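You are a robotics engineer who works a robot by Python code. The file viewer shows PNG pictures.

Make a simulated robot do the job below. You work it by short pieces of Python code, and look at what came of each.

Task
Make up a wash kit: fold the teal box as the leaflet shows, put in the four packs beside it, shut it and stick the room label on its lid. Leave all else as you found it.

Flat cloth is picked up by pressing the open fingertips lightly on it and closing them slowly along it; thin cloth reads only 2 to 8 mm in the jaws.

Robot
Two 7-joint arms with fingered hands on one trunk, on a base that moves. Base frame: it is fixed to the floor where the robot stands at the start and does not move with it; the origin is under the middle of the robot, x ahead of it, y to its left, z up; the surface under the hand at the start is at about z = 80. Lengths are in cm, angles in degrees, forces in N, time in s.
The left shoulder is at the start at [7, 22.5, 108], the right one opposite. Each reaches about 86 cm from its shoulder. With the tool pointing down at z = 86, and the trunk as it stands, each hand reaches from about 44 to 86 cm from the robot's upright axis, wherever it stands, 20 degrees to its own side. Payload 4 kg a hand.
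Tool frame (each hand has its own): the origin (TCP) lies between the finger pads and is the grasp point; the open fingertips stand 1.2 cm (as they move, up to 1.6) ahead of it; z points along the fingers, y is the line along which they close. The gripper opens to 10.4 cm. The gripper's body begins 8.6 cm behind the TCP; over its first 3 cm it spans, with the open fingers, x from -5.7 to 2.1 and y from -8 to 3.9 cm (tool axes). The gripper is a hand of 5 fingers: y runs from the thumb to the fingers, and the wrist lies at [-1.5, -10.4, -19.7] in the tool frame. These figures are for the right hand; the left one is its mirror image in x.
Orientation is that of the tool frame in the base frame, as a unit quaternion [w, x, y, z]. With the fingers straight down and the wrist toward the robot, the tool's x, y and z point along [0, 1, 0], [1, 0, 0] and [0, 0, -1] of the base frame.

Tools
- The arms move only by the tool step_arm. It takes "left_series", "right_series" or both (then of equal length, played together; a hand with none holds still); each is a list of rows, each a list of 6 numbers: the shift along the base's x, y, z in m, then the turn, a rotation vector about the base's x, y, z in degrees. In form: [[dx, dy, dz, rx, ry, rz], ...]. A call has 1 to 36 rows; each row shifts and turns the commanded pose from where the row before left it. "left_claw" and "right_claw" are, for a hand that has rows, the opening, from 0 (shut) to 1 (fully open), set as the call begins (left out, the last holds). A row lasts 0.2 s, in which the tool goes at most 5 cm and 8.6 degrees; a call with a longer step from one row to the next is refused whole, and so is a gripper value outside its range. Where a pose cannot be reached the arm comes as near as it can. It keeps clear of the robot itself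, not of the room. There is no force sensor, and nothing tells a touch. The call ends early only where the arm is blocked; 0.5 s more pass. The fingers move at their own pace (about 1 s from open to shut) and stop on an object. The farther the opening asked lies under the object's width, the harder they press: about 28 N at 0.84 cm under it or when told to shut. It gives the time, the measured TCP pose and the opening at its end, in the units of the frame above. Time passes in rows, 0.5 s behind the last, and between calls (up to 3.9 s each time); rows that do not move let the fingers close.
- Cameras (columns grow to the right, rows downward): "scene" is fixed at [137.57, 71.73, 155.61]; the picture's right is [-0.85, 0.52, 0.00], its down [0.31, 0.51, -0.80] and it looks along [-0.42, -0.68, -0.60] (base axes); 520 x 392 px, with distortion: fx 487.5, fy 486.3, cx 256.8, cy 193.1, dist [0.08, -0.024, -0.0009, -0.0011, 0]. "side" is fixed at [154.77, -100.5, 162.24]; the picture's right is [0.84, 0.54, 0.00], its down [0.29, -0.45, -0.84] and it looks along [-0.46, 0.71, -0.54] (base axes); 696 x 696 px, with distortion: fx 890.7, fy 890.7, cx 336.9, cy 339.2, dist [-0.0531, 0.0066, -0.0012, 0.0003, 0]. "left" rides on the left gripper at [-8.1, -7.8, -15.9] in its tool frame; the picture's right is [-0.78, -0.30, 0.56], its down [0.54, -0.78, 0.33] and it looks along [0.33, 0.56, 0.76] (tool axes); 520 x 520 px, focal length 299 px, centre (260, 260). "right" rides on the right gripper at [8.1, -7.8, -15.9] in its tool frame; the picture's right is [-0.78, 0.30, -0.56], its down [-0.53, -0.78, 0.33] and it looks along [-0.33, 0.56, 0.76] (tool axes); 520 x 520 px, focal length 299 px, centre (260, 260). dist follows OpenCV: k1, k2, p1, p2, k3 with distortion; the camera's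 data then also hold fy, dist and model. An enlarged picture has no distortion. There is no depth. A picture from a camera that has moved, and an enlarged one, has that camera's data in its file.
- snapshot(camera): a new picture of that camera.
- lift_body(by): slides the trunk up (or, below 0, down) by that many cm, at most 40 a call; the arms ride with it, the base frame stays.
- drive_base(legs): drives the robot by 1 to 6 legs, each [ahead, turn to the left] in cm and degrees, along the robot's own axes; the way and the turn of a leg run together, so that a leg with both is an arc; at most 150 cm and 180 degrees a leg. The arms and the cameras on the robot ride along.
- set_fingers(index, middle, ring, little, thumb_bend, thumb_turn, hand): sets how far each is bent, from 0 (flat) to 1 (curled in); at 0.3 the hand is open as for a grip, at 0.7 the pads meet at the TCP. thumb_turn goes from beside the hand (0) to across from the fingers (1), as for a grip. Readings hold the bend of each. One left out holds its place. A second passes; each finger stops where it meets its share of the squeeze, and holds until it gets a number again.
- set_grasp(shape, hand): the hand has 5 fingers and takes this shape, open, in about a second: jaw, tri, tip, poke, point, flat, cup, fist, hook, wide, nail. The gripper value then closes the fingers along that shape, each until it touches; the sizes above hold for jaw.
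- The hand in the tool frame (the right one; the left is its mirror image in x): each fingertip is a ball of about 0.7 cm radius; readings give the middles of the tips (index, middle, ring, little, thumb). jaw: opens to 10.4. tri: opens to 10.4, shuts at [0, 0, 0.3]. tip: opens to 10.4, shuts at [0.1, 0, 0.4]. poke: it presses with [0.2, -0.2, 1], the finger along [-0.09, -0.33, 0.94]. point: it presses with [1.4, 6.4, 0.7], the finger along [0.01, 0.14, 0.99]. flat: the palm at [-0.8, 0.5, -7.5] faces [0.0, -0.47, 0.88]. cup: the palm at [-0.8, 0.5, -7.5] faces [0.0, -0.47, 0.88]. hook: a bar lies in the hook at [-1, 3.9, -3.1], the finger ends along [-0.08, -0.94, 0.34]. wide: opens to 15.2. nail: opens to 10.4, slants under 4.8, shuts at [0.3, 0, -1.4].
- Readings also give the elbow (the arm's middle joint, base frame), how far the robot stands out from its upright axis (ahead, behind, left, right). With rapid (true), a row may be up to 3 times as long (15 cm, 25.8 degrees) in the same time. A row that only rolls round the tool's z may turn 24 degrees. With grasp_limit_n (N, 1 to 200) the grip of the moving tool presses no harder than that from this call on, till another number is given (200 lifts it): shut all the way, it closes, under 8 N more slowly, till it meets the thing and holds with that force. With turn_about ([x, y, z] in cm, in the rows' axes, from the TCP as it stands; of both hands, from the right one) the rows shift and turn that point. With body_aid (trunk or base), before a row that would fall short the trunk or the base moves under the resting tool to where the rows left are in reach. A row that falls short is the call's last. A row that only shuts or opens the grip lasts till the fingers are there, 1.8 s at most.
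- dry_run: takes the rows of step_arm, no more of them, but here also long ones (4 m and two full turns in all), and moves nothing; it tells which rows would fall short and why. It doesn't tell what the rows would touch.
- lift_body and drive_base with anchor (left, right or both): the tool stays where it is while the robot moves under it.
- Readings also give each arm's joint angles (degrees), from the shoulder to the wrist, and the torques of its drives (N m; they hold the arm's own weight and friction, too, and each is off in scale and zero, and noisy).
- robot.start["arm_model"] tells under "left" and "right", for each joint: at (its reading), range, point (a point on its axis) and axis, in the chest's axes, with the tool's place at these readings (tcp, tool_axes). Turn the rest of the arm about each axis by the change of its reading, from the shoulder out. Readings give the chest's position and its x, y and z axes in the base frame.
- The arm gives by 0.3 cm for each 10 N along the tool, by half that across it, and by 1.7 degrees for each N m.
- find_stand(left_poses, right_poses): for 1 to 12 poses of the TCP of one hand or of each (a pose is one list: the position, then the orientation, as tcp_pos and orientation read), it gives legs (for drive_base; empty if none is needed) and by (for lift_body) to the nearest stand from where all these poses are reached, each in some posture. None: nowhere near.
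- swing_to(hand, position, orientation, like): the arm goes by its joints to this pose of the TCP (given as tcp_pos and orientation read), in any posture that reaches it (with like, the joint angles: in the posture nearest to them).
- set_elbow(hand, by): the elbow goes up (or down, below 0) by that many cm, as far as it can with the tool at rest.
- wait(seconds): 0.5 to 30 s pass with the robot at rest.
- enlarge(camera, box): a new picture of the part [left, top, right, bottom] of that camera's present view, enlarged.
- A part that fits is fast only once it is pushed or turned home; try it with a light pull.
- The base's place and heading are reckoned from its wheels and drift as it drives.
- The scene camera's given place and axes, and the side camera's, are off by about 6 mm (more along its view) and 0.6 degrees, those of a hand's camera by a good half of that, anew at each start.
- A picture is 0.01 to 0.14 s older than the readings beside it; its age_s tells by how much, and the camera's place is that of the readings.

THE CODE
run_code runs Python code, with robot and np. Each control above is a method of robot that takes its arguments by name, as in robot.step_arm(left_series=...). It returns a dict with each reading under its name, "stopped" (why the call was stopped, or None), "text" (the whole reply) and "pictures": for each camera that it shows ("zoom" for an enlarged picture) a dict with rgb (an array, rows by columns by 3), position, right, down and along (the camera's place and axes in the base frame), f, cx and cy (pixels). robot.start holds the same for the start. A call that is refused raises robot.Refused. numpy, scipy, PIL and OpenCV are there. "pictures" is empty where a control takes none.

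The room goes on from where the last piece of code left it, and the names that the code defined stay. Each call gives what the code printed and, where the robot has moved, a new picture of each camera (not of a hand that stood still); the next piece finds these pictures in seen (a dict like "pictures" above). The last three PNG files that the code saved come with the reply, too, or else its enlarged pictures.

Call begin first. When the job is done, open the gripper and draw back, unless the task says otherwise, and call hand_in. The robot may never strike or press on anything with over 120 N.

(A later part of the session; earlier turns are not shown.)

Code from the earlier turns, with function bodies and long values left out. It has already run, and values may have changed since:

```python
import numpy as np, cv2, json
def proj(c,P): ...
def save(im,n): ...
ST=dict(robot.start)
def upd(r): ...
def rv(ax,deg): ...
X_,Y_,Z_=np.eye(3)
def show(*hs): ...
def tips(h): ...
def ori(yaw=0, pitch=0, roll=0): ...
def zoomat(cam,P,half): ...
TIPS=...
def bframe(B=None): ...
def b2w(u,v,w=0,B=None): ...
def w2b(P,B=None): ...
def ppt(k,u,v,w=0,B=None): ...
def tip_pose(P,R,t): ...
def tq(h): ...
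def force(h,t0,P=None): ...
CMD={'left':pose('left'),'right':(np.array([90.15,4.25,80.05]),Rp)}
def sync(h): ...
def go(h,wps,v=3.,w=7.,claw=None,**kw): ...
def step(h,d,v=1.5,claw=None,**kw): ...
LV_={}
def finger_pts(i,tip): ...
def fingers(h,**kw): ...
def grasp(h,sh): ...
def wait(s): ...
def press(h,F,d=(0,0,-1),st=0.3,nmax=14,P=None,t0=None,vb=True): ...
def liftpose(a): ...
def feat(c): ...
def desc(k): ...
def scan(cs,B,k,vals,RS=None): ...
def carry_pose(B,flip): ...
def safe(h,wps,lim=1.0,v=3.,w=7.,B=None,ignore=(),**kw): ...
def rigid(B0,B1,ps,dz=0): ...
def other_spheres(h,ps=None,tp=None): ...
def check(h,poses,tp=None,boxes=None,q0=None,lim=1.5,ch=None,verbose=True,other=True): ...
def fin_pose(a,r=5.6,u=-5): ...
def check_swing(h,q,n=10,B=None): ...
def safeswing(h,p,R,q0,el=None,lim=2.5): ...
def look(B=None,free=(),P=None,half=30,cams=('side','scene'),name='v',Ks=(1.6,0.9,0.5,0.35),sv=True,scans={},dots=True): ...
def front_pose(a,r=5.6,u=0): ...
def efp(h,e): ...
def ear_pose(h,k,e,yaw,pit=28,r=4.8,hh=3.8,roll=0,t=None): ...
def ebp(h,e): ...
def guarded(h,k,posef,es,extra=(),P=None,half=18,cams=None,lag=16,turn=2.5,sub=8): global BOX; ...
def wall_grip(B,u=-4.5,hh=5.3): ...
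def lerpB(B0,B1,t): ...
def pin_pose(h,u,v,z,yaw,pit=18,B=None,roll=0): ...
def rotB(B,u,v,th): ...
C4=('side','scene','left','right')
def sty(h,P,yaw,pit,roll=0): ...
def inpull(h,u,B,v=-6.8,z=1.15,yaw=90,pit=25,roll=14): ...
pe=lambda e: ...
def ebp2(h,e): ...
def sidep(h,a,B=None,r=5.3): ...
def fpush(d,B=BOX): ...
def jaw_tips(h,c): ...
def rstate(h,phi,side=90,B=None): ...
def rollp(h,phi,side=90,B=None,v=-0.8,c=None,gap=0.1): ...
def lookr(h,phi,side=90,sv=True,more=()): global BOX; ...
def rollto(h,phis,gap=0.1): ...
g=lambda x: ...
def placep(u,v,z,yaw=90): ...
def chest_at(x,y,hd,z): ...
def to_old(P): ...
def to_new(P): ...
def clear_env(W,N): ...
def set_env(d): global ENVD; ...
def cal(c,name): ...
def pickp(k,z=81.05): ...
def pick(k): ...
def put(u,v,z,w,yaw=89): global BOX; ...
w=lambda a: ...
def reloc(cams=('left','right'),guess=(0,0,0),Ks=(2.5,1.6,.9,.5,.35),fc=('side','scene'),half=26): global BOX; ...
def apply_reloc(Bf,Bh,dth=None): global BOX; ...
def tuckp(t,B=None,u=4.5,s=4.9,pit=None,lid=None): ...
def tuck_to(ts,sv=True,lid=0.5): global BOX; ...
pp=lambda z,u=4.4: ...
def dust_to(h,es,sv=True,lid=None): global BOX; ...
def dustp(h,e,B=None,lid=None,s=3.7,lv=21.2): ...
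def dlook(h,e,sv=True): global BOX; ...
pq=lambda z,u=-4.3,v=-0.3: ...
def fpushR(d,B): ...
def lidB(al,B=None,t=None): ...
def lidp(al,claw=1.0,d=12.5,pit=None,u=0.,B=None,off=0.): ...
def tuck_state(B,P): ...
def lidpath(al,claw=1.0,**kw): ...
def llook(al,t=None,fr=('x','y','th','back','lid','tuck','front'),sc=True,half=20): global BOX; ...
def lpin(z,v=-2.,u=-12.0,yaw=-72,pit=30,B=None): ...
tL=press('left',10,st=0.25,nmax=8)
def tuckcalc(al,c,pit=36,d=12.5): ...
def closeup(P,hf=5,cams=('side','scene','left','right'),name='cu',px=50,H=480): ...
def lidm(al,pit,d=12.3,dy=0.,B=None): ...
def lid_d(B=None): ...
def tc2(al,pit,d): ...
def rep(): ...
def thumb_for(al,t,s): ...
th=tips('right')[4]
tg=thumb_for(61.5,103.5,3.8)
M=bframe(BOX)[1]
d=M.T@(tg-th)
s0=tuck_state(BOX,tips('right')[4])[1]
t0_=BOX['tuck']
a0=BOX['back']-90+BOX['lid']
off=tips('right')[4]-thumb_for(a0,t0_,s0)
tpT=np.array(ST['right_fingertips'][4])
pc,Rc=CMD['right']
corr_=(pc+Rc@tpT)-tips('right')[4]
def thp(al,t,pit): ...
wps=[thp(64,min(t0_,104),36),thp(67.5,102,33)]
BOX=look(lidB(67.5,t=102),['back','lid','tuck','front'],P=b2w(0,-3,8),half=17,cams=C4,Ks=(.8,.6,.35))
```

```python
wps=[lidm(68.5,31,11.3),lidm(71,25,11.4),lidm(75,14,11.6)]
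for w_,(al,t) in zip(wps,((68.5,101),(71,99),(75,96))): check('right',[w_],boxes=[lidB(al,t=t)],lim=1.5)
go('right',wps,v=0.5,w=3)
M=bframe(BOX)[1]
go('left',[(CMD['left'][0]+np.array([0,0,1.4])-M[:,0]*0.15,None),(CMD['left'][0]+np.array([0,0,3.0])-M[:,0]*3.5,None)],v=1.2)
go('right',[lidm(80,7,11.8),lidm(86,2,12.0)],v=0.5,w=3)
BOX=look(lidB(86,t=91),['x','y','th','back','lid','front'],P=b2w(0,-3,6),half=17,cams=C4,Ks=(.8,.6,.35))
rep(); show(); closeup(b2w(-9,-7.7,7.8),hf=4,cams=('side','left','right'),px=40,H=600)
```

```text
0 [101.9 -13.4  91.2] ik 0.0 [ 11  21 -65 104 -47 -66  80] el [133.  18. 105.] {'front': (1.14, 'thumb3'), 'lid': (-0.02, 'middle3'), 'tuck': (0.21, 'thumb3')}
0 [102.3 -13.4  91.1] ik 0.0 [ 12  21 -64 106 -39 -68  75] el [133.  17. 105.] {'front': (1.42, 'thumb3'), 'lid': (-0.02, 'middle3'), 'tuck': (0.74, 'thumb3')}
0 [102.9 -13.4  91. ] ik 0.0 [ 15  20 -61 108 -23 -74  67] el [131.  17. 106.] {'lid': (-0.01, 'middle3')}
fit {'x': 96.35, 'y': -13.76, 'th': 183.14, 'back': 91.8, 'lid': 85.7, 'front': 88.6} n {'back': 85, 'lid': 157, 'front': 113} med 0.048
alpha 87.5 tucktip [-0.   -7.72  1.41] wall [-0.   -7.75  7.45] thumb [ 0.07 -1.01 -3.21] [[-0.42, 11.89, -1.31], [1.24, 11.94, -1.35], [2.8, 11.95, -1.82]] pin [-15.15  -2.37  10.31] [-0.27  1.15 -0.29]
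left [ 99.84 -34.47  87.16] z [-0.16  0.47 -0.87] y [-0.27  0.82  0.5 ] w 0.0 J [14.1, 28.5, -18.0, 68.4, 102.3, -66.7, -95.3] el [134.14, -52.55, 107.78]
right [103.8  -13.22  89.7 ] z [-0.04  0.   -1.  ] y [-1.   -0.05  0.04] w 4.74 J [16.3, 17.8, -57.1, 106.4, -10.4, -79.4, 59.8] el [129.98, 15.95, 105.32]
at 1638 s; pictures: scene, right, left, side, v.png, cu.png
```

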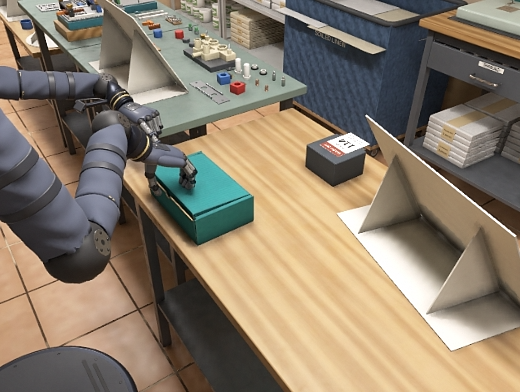

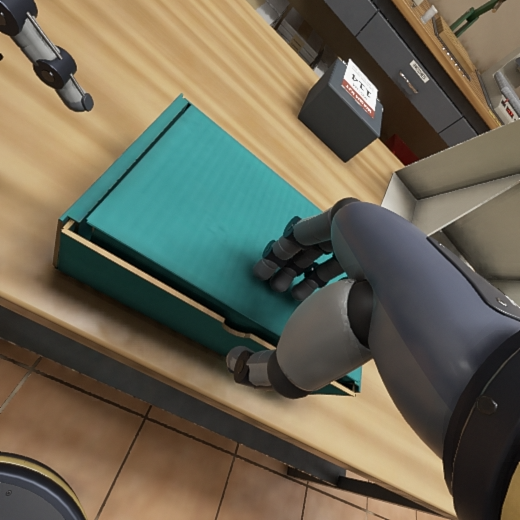

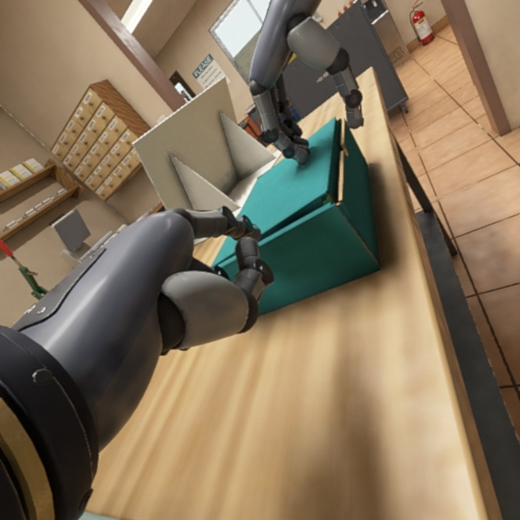

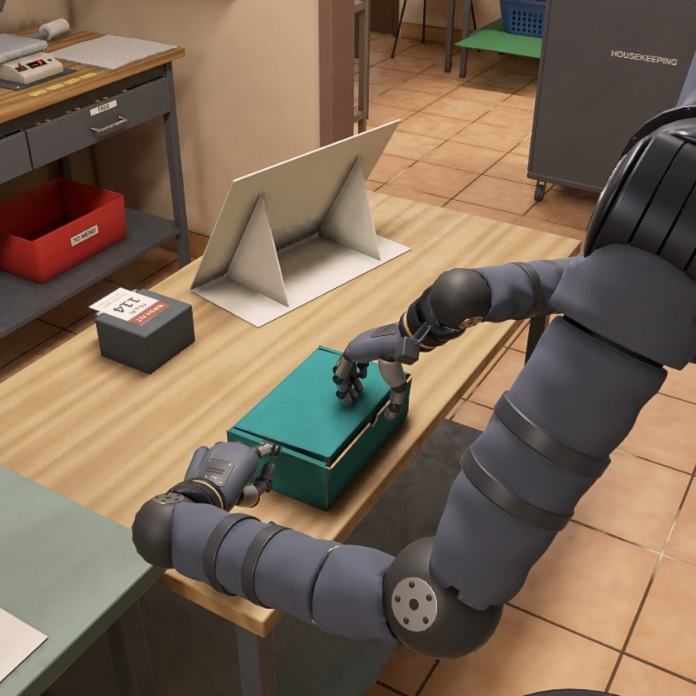

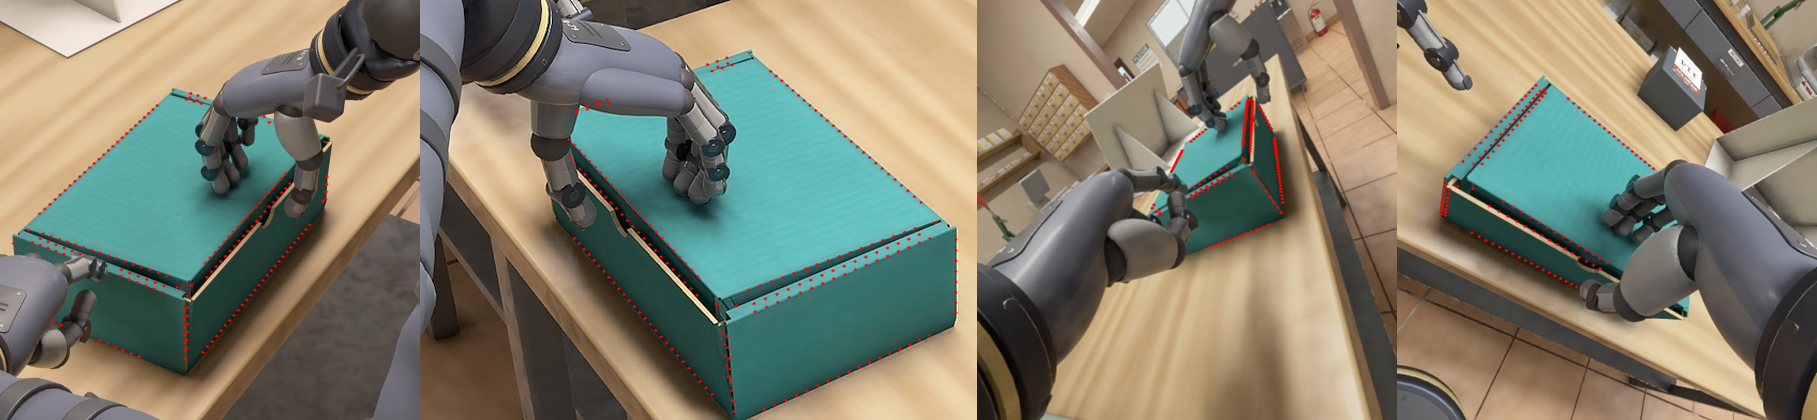

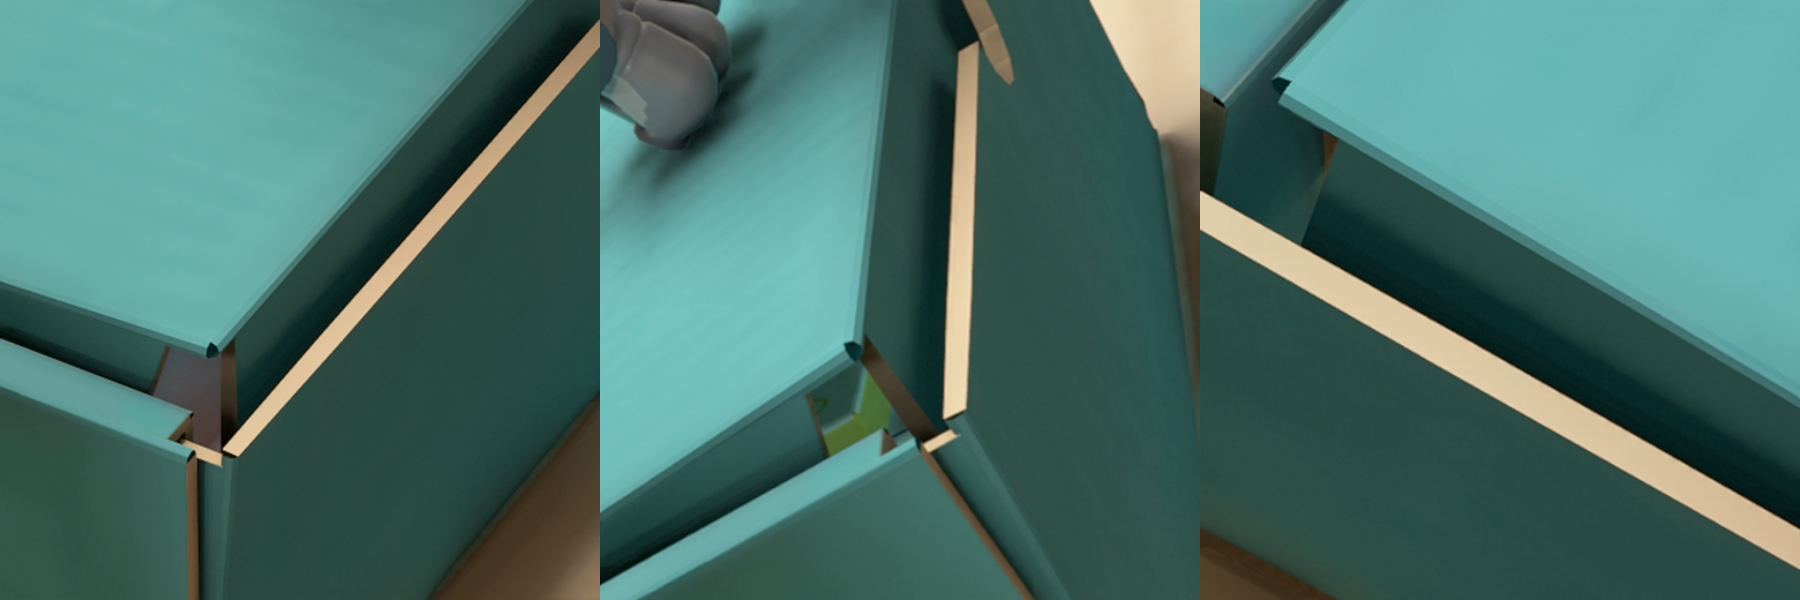

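```python
tR=tq('right')
for i in range(4):
    step('right',[0,0,-0.3],v=0.3); f=force('right',tR); print(i,w2b(tips('right')[0],BOX),w2b(tips('right')[1],BOX),f.round(1))
    if f[2]>7: break
BOX=look(lidB(90,t=89),['x','y','th','back','lid','front'],P=b2w(0,-3,6),half=17,cams=C4,Ks=(.5,.35,.25))
rep(); closeup(b2w(-10,-7.7,7.5),hf=4,cams=('side','left','right'),px=40,H=600)
```

```text
0 [-0.4  -4.59  8.97] [ 1.25 -4.69  9.06] [1.3 0.3 0.3]
1 [-0.49 -4.49  8.64] [ 1.21 -4.37  8.68] [1.3 0.4 1. ]
2 [-0.49 -4.51  8.24] [ 1.16 -4.54  8.37] [1.6 0.2 1. ]
3 [-0.54 -4.34  8.24] [ 1.11 -4.35  8.25] [1.8 0.7 4. ]
fit {'x': 96.36, 'y': -13.75, 'th': 183.15, 'back': 91.5, 'lid': 91.6, 'front': 89.1} n {'back': 85, 'lid': 61, 'front': 109} med 0.029
alpha 93.0 tucktip [-0.   -7.26 -0.04] wall [-0.   -7.7   7.45] thumb [-0.04 -1.46 -3.17] [[-0.56, 11.78, -1.32], [1.09, 11.79, -1.33], [2.69, 11.82, -1.79]] pin [-15.17  -2.38  10.33] [-0.48  1.29 -0.04]
at 1640 s; pictures: scene, right, side, v.png, cu.png
```

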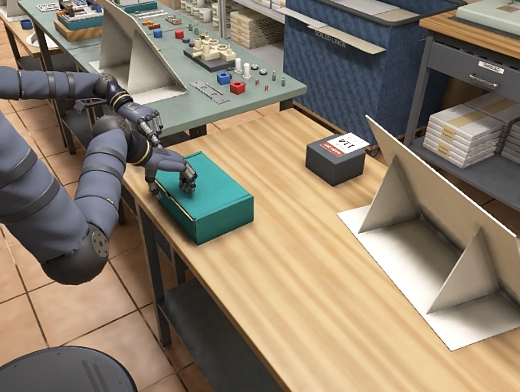

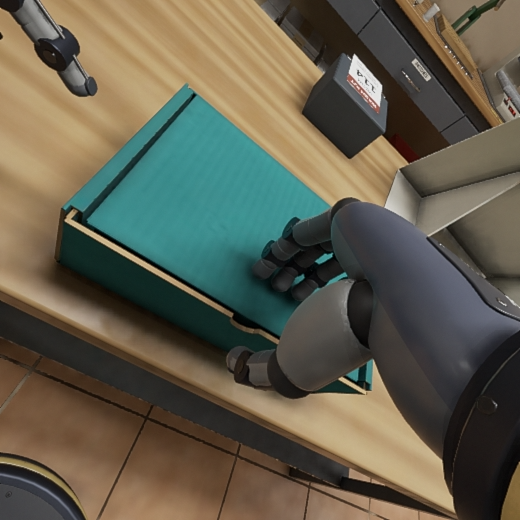

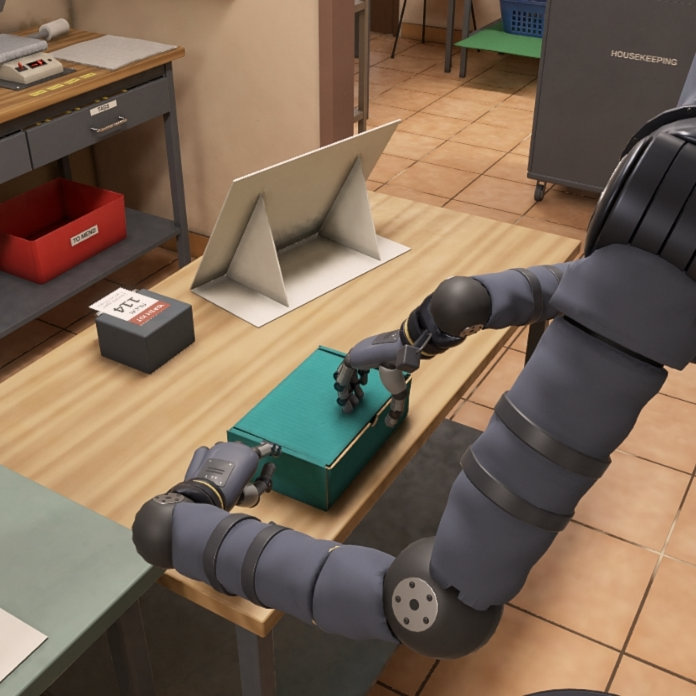

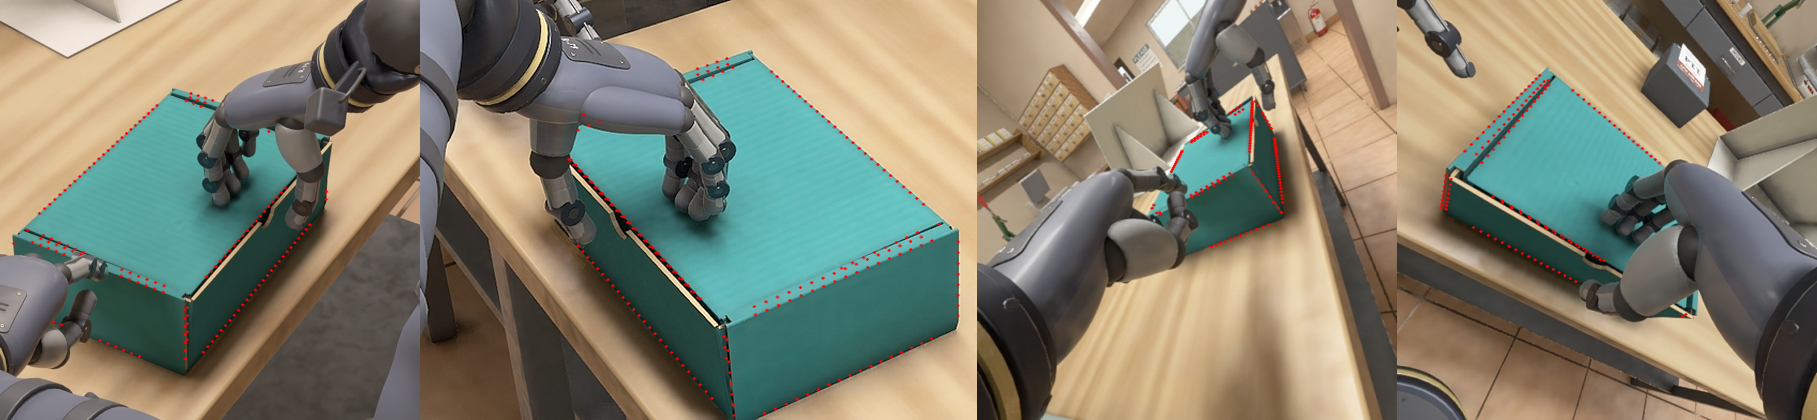

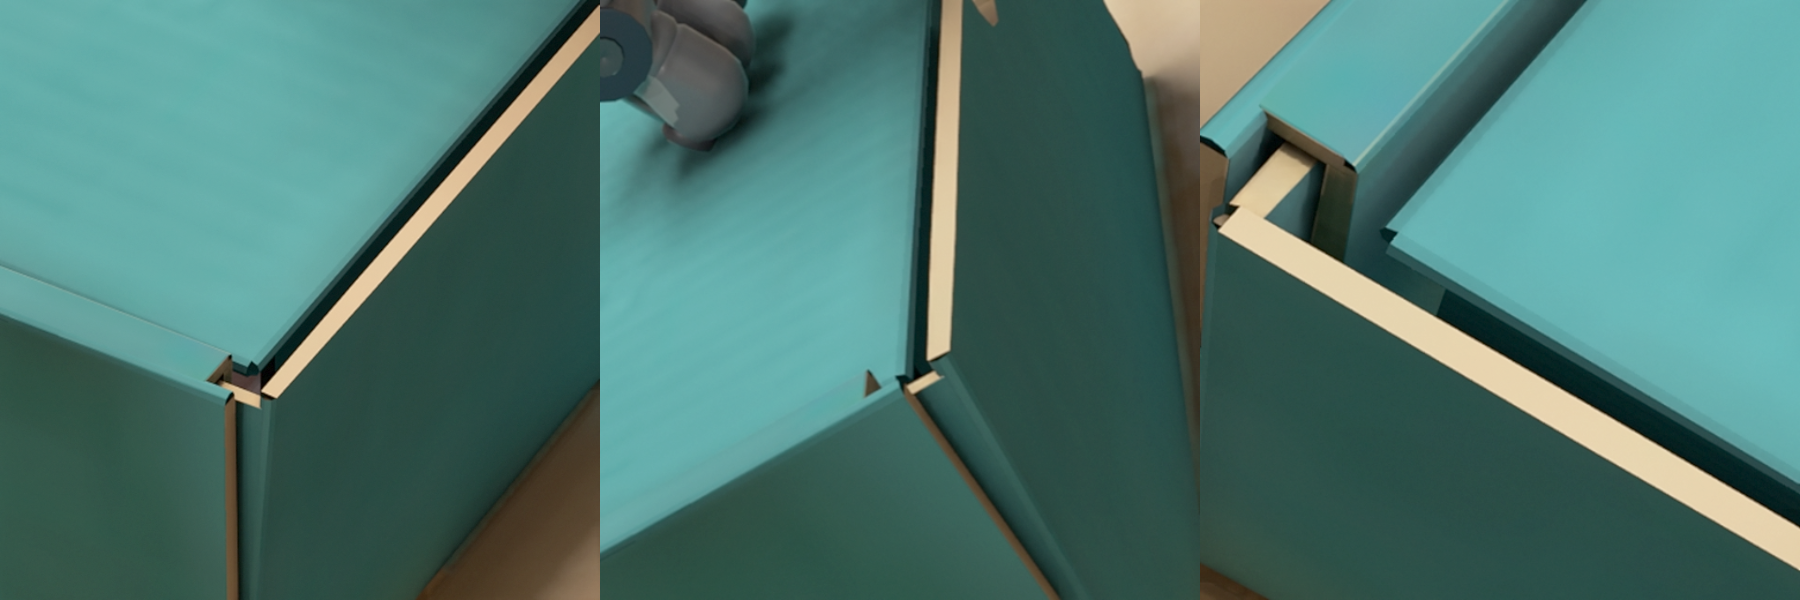

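```python
wait(30); wait(20)
print(force('right',tR))
step('right',[0,0,1.2],v=0.15); step('right',[0,0,3.0],v=0.8); wait(2)
BOX=look(lidB(90,t=89),['x','y','th','back','lid','front'],P=b2w(0,-3,6),half=17,cams=C4,Ks=(.5,.35,.25))
rep(); closeup(b2w(-10,-7.7,7.5),hf=4,cams=('side','left','right'),px=40,H=600)
```

```text
[1.96 0.66 3.26]
fit {'x': 96.36, 'y': -13.76, 'th': 183.12, 'back': 91.5, 'lid': 90.5, 'front': 89.1} n {'back': 84, 'lid': 73, 'front': 112} med 0.039
alpha 91.9 tucktip [-0.   -7.4   0.25] wall [-0.   -7.69  7.45] thumb [ 0.1  -5.04 -3.17] [[-0.43, 11.71, -4.99], [1.22, 11.72, -5.0], [2.82, 11.75, -5.47]] pin [-15.16  -2.35  10.3 ] [-0.6   2.03 -0.46]
at 1695 s; pictures: scene, right, side, v.png, cu.png
```

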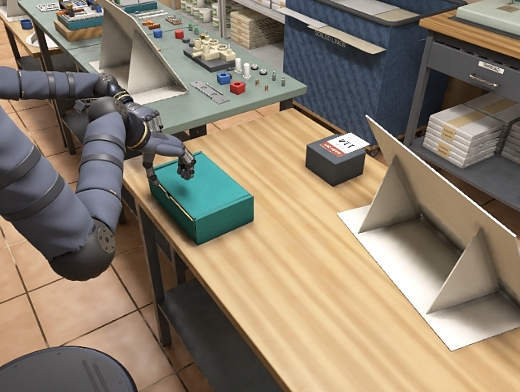

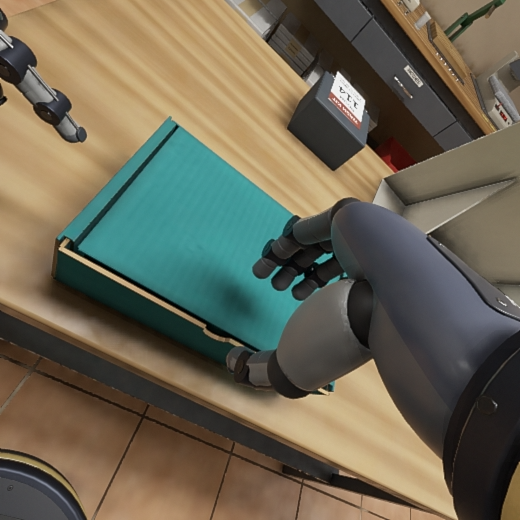

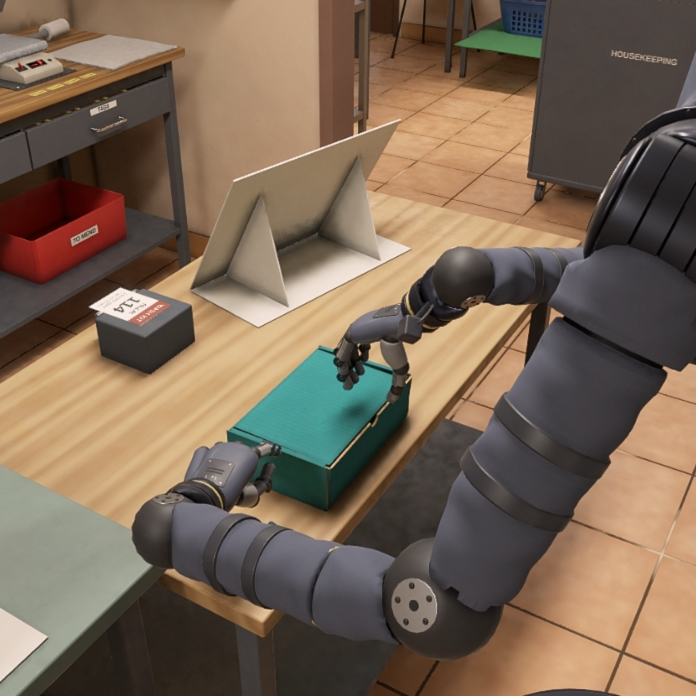

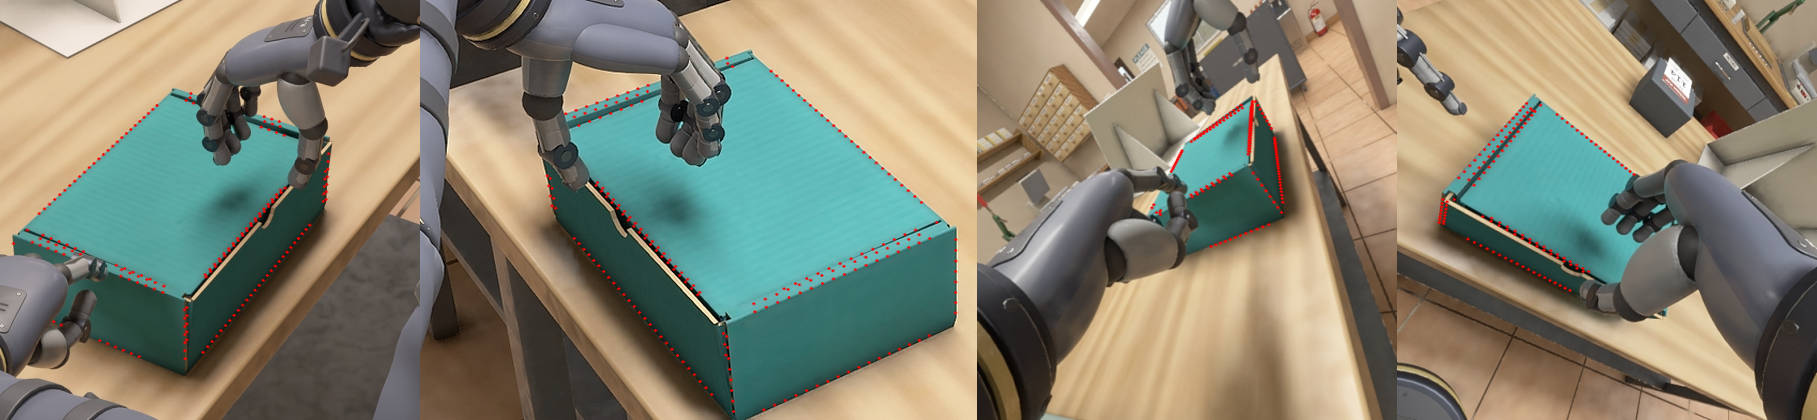

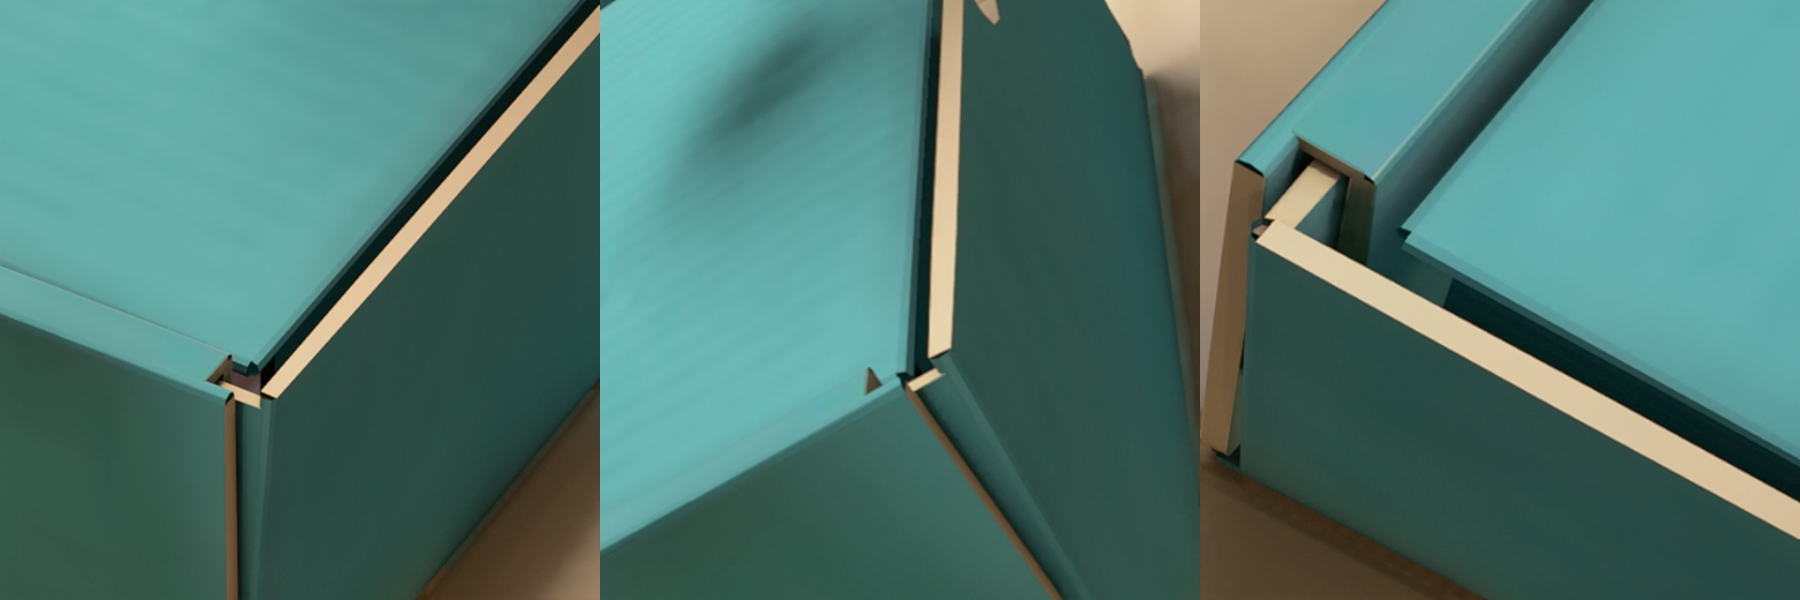

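```python
BOX.update(lid=89.5,tuck=89,front=87.5,dustP=90,dustM=90)
for k,v in TIPS.items(): print(k,np.array(v).round(1).tolist())
print(ST['left_bend'],ST['left_fingertips'])
Pd=np.array([56,-9,86.])
ims=[]
for cam in ('side','scene'):
    c=zoomat(cam,Pd,9); im=c['rgb']; LV_['d'+cam]=c; ims.append(cv2.resize(im,None,fx=760/im.shape[0],fy=760/im.shape[0],interpolation=cv2.INTER_CUBIC))
save(np.hstack(ims),'disp'); print([i.shape for i in ims])
import glob,os; print(sorted(glob.glob('*.png'))[-40:], os.getcwd())
```

```text
flat [[1.2, 9.6, -2.4], [-1.0, 10.6, -1.9], [-3.2, 9.8, -2.4], [-5.5, 7.5, -3.6], [4.2, 5.6, -4.6]]
poke [[0.2, 0.0, 0.3], [-0.9, -0.4, -4.7], [-2.6, -0.7, -5.5], [-3.7, -0.9, -6.2], [0.5, -0.3, -4.1]]
point [[1.4, 6.3, 0.0], [-1.0, -0.7, -5.7], [-2.5, -1.0, -6.3], [-3.7, -1.0, -6.7], [1.8, 3.1, -2.6]]
jaw [[0.6, 5.8, 0.3], [-1.1, 5.9, 0.4], [-2.8, 6.0, 0.0], [-4.3, 5.7, -1.9], [0.0, -5.9, 0.2]]
[0.28, 1.0, 1.0, 1.0, 1.0, 0.87] [[-1.49, 6.36, 0.01], [0.95, -0.64, -5.78], [2.52, -1.04, -6.22], [3.66, -1.04, -6.64], [-1.8, 3.19, -2.72]]
[(760, 760, 3), (760, 1008, 3)]
['a.png', 'b.png', 'cu.png', 'disp.png', 'h1.png', 'h2.png', 'l1.png', 'l2.png', 'l3.png', 'o1.png', 'o2.png', 'o_scene.png', 'o_side.png', 'pin.png', 'v.png', 'v1.png', 'v2.png', 'z.png', 'z2.png'] /workdir/runs/start0
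at 1695 s; pictures: disp.png
```

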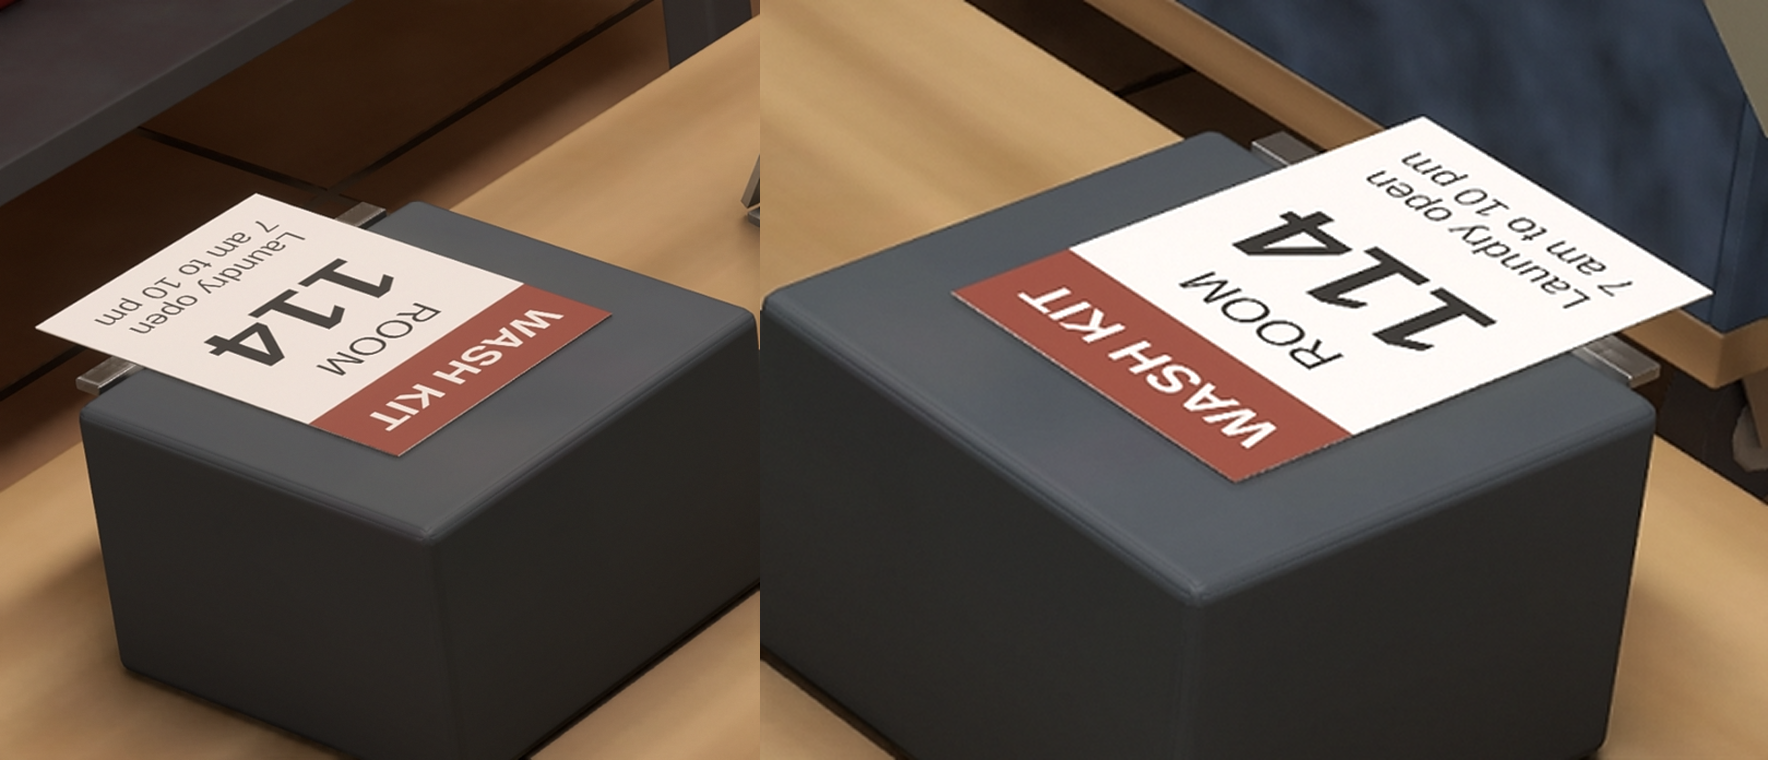

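View /workdir/runs/start0/l3.png

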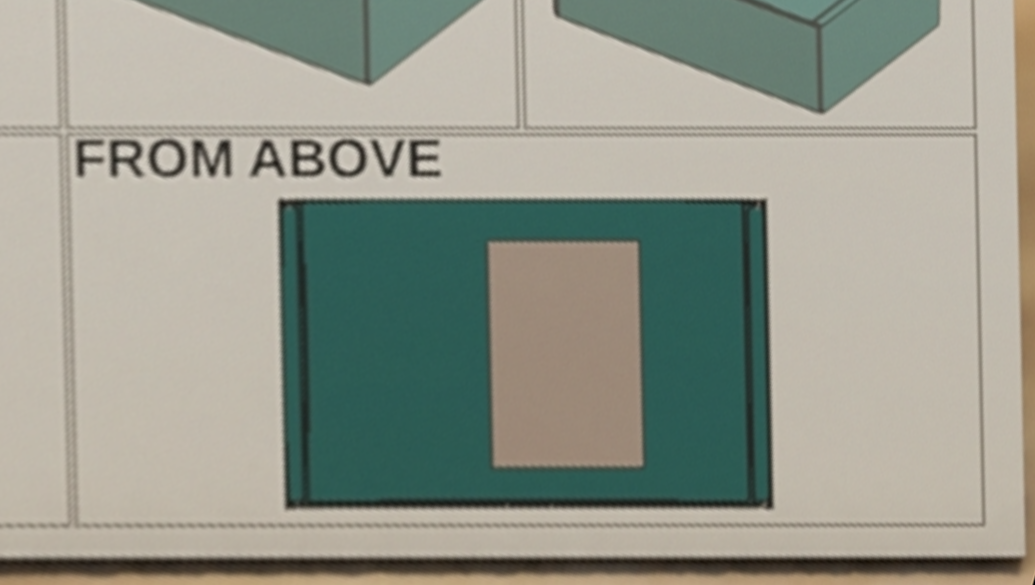

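View /workdir/runs/start0/l2.png

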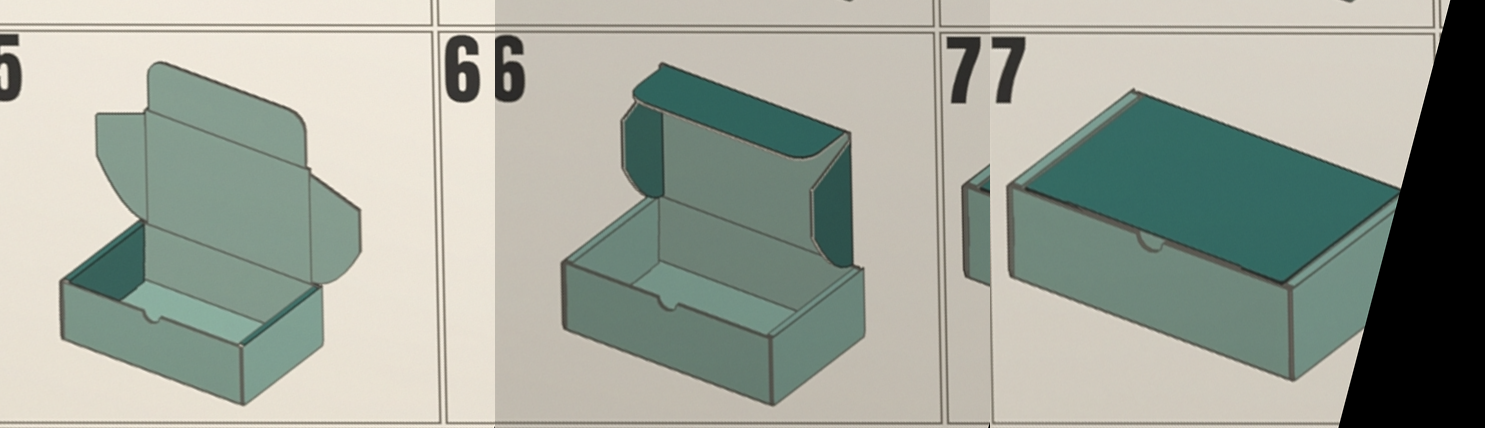

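View /workdir/runs/start0/l1.png

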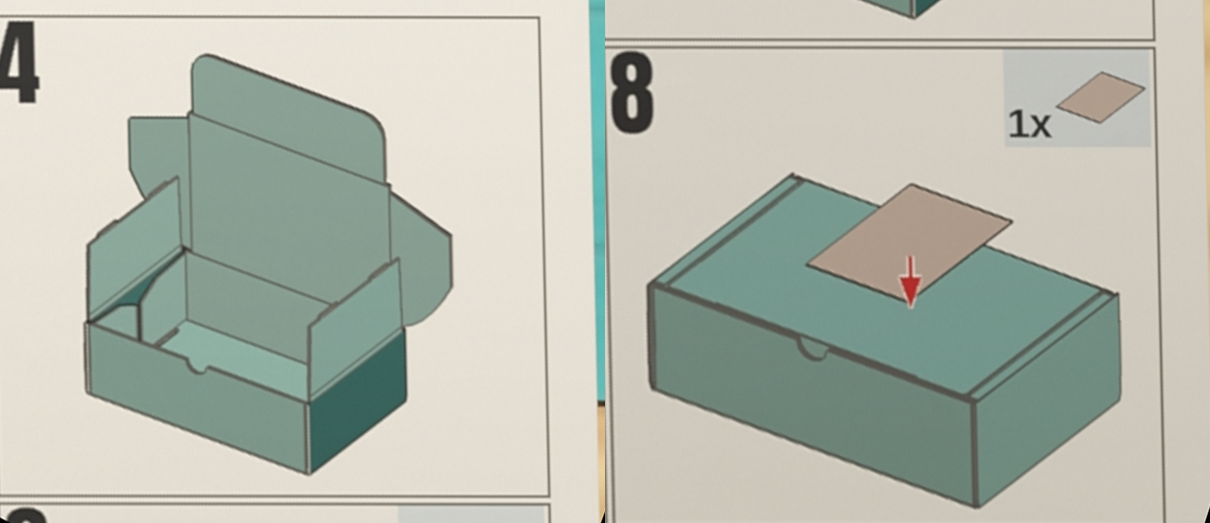

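```python
safe('right',[(CMD['right'][0]+np.array([4,10,9.]),ori(15,25))],ignore=('packs',))
grasp('right','point'); sync('right')
safe('left',[(CMD['left'][0]+np.array([0,-3,10.]),None)],ignore=('packs',))
r=upd(robot.lift_body(by=-8)); sync('left'); sync('right'); show(); print(ST['chest position'])
TOPC=[(a*12.28,b*7.85,z) for a in(-1,1) for b in(-1,1) for z in(0,7.6)]
def silh(guess,rng=(5,5,20),cams=('side','scene')):
    from scipy.optimize import minimize
    cs=[zoomat(c,[guess['x'],guess['y'],84],26) for c in cams]; Ms=[]
    for c in cs:
        im=c['rgb'].astype(float); r_,g_,b_=im[...,0],im[...,1],im[...,2]
        teal=(g_>r_*1.35+2)&(g_>b_*0.9)&(g_<b_*1.5); wood=(r_>g_*1.1)&(g_>b_*1.15)
        Ms.append(teal*1.0-wood*1.0)
    def cost(x):
        Bq=dict(guess,x=x[0],y=x[1],th=x[2]); P=np.array([b2w(*p,Bq) for p in TOPC]); s=0
        for c,Mk in zip(cs,Ms):
            hl=cv2.convexHull((proj(c,P)*16).astype(np.int32)); m=np.zeros(Mk.shape,np.uint8); cv2.fillConvexPoly(m,hl,255,cv2.LINE_AA,4); s+=(Mk*m).sum()/255/Mk.size
        return -s
    x0=np.array([guess['x'],guess['y'],guess['th']]); best=None
    for dt in (-rng[2]/2,0,rng[2]/2):
        x1=x0+[0,0,dt]; s=minimize(cost,x1,method='Nelder-Mead',options=dict(initial_simplex=np.vstack([x1,x1+np.diag([2,2,6.])]),xatol=.05,fatol=1e-5))
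        if best is None or s.fun<best.fun: best=s
    return dict(guess,x=best.x[0],y=best.x[1],th=best.x[2])
def findbox(guess,sv=True):
    global BOX
    Bs=silh(guess); print('silh',round(Bs['x'],2),round(Bs['y'],2),round(Bs['th'],2))
    BOX=look(Bs,['x','y','th'],P=[Bs['x'],Bs['y'],84],half=22,Ks=(.6,.35,.25),sv=sv); return BOX
findbox(dict(BOX,x=BOX['x']+2,th=BOX['th']+8));
```

```text
left [ 99.69 -37.54  89.41] z [-0.16  0.47 -0.87] y [-0.27  0.82  0.5 ] w 0.0 J [13.9, 37.9, -14.7, 84.0, 104.7, -68.9, -80.6] el [135.43, -57.49, 102.54]
right [107.88  -3.55  93.65] z [-0.41 -0.11 -0.91] y [-0.88 -0.23  0.42] w 0.0 J [5.0, 48.6, -54.8, 138.6, -23.8, -64.4, 65.8] el [135.72, 31.39, 105.15]
[148.35, -14.28, 127.81]
silh 96.38 -13.82 183.35
fit {'x': 96.38, 'y': -13.78, 'th': 183.15} n {} med 0.028
at 1701 s; pictures: scene, right, left, side, v.png
```

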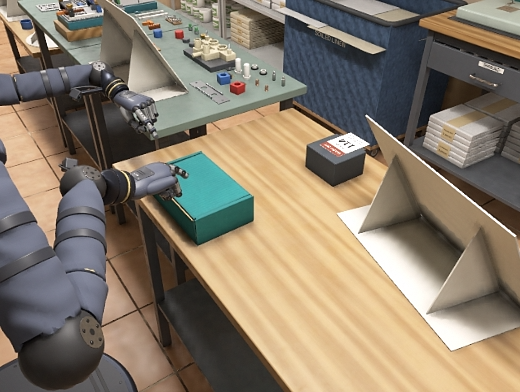

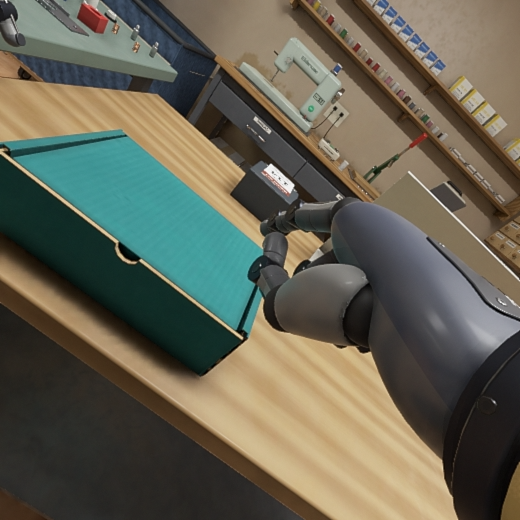

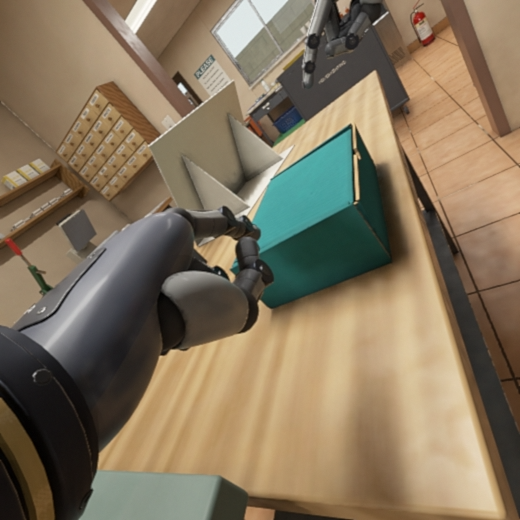

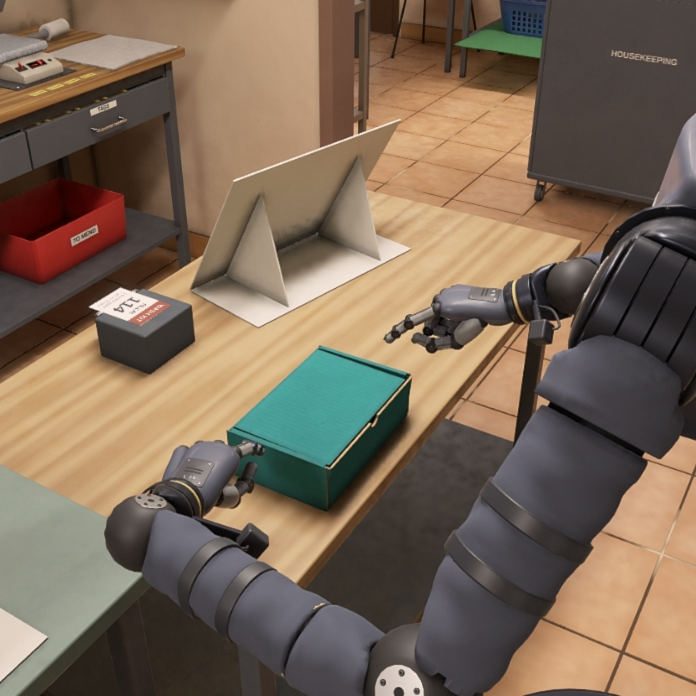

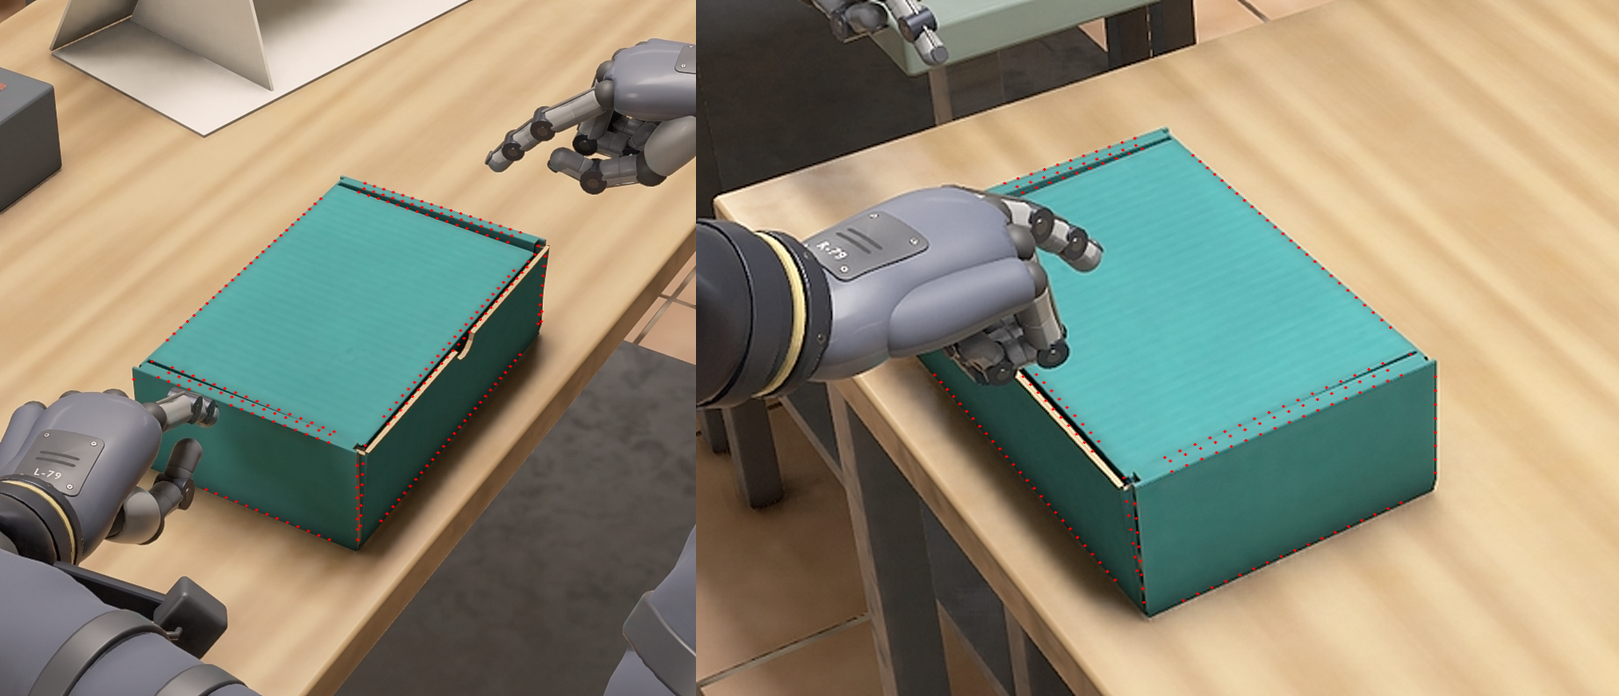

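```python
def box_turn(B,icr,a):
    C,M=bframe(B); O=C+M@np.array([*icr,0.]); C2=O+(rv(Z_,a) if abs(a)>1e-9 else np.eye(3))@(C-O); return dict(B,x=C2[0],y=C2[1],th=B['th']+a)
def push_plan(h,pt,n,icr,A,yaws,pit=28,z=84.6,B=None,N=None):
    B=B or BOX; N=N or max(2,int(abs(A)/7)); out=[];Bs=[]
    for i in range(N+1):
        Bq=box_turn(B,icr,A*i/N); P=b2w(*pt,0,Bq); P[2]=z
        out.append(sty(h,P,np.interp(i,[0,N],yaws),pit)); Bs.append(Bq)
    nW=bframe(B)[1]@np.array([*n,0.]); p,R=out[0]
    return [(p-nW*2.0+[0,0,6.],R),(p-nW*1.2,R)],out,Bs
def chk(h,ps,Bs,lim=1.5,q0=None):
    res=check(h,ps,boxes=Bs,verbose=False,q0=q0)
    for (p,R),(q,e,c) in zip(ps,res): print(p.round(1),'e%.1f'%e,q.round().astype(int),{k:v for k,v in c.items() if v[0]<lim and k not in('packs','efP','efM','ebP','ebM','inP','inM','dustP','dustM','tuck','base')})
    return res
ap,ps,Bs=push_plan('left',(-13.0,-6.0),(1,0),(0,13),45,(-66,-35))
chk('left',ap+ps,[BOX]*2+Bs); print(Bs[-1]['x'],Bs[-1]['y'])
```

```text
[104.2 -34.1  87.6] e0.0 [  1  39 -13  99  97 -57 -72] {}
[104.2 -33.3  81.6] e0.0 [  2  33 -16  89  98 -56 -82] {'sideM': (1.15, 'index3')}
[104.1 -32.1  81.6] e0.0 [  2  32 -17  90  96 -55 -81] {'front': (1.32, 'index3'), 'sideM': (-0.05, 'index3')}
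[106.  -29.3  81.6] e0.0 [ -4  31 -17  98  89 -47 -74] {'front': (1.32, 'index3'), 'sideM': (-0.04, 'index3')}
[107.5 -26.3  81.6] e0.0 [ -9  28 -18 104  79 -41 -66] {'front': (1.32, 'index3'), 'sideM': (-0.04, 'index3')}
[108.6 -23.1  81.6] e0.0 [-14  22 -18 108  65 -37 -57] {'front': (1.32, 'index3'), 'sideM': (-0.03, 'index3')}
[109.4 -19.9  81.6] e0.0 [-18  13 -17 110  52 -36 -52] {'front': (1.31, 'index3'), 'sideM': (-0.03, 'index3')}
[109.7 -16.6  81.6] e0.0 [-21   3 -17 111  40 -35 -49] {'front': (1.31, 'index3'), 'sideM': (-0.03, 'index3')}
[109.5 -13.3  81.6] e0.0 [-24  -7 -18 109  29 -32 -49] {'front': (1.31, 'index3'), 'sideM': (-0.02, 'index3')}
92.07388791923516 -4.806586455157612
at 1701 s; pictures: none, as the robot has not moved
```

```python
safe('right',[(np.array([103,20,97.]),ori(30,28))],ignore=('packs',))
go('left',ap,v=2); go('left',ps[:4],v=0.7,w=3); show()
findbox(Bs[3]); print(Bs[3]['x'],Bs[3]['y'],Bs[3]['th'], w2b(tips('left')[0],BOX))
```

```text
left [108.51 -23.26  81.44] z [-0.29  0.37 -0.88] y [-0.56  0.68  0.47] w 0.0 J [-12.5, 24.7, -20.8, 107.5, 67.1, -34.2, -56.2] el [147.92, -50.16, 97.73]
right [103.21  19.93  97.02] z [-0.41 -0.24 -0.88] y [-0.76 -0.44  0.47] w 0.0 J [-17.0, 104.3, -34.0, 118.2, -93.2, -26.9, 172.6] el [135.14, 39.71, 134.09]
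silh 95.92 -7.63 200.1
fit {'x': 95.75, 'y': -7.74, 'th': 200.13} n {} med 0.038
95.11945186095693 -8.862848070003139 205.65033037547755 [-13.18  -6.21   4.45]
at 1710 s; pictures: scene, right, left, side, v.png
```

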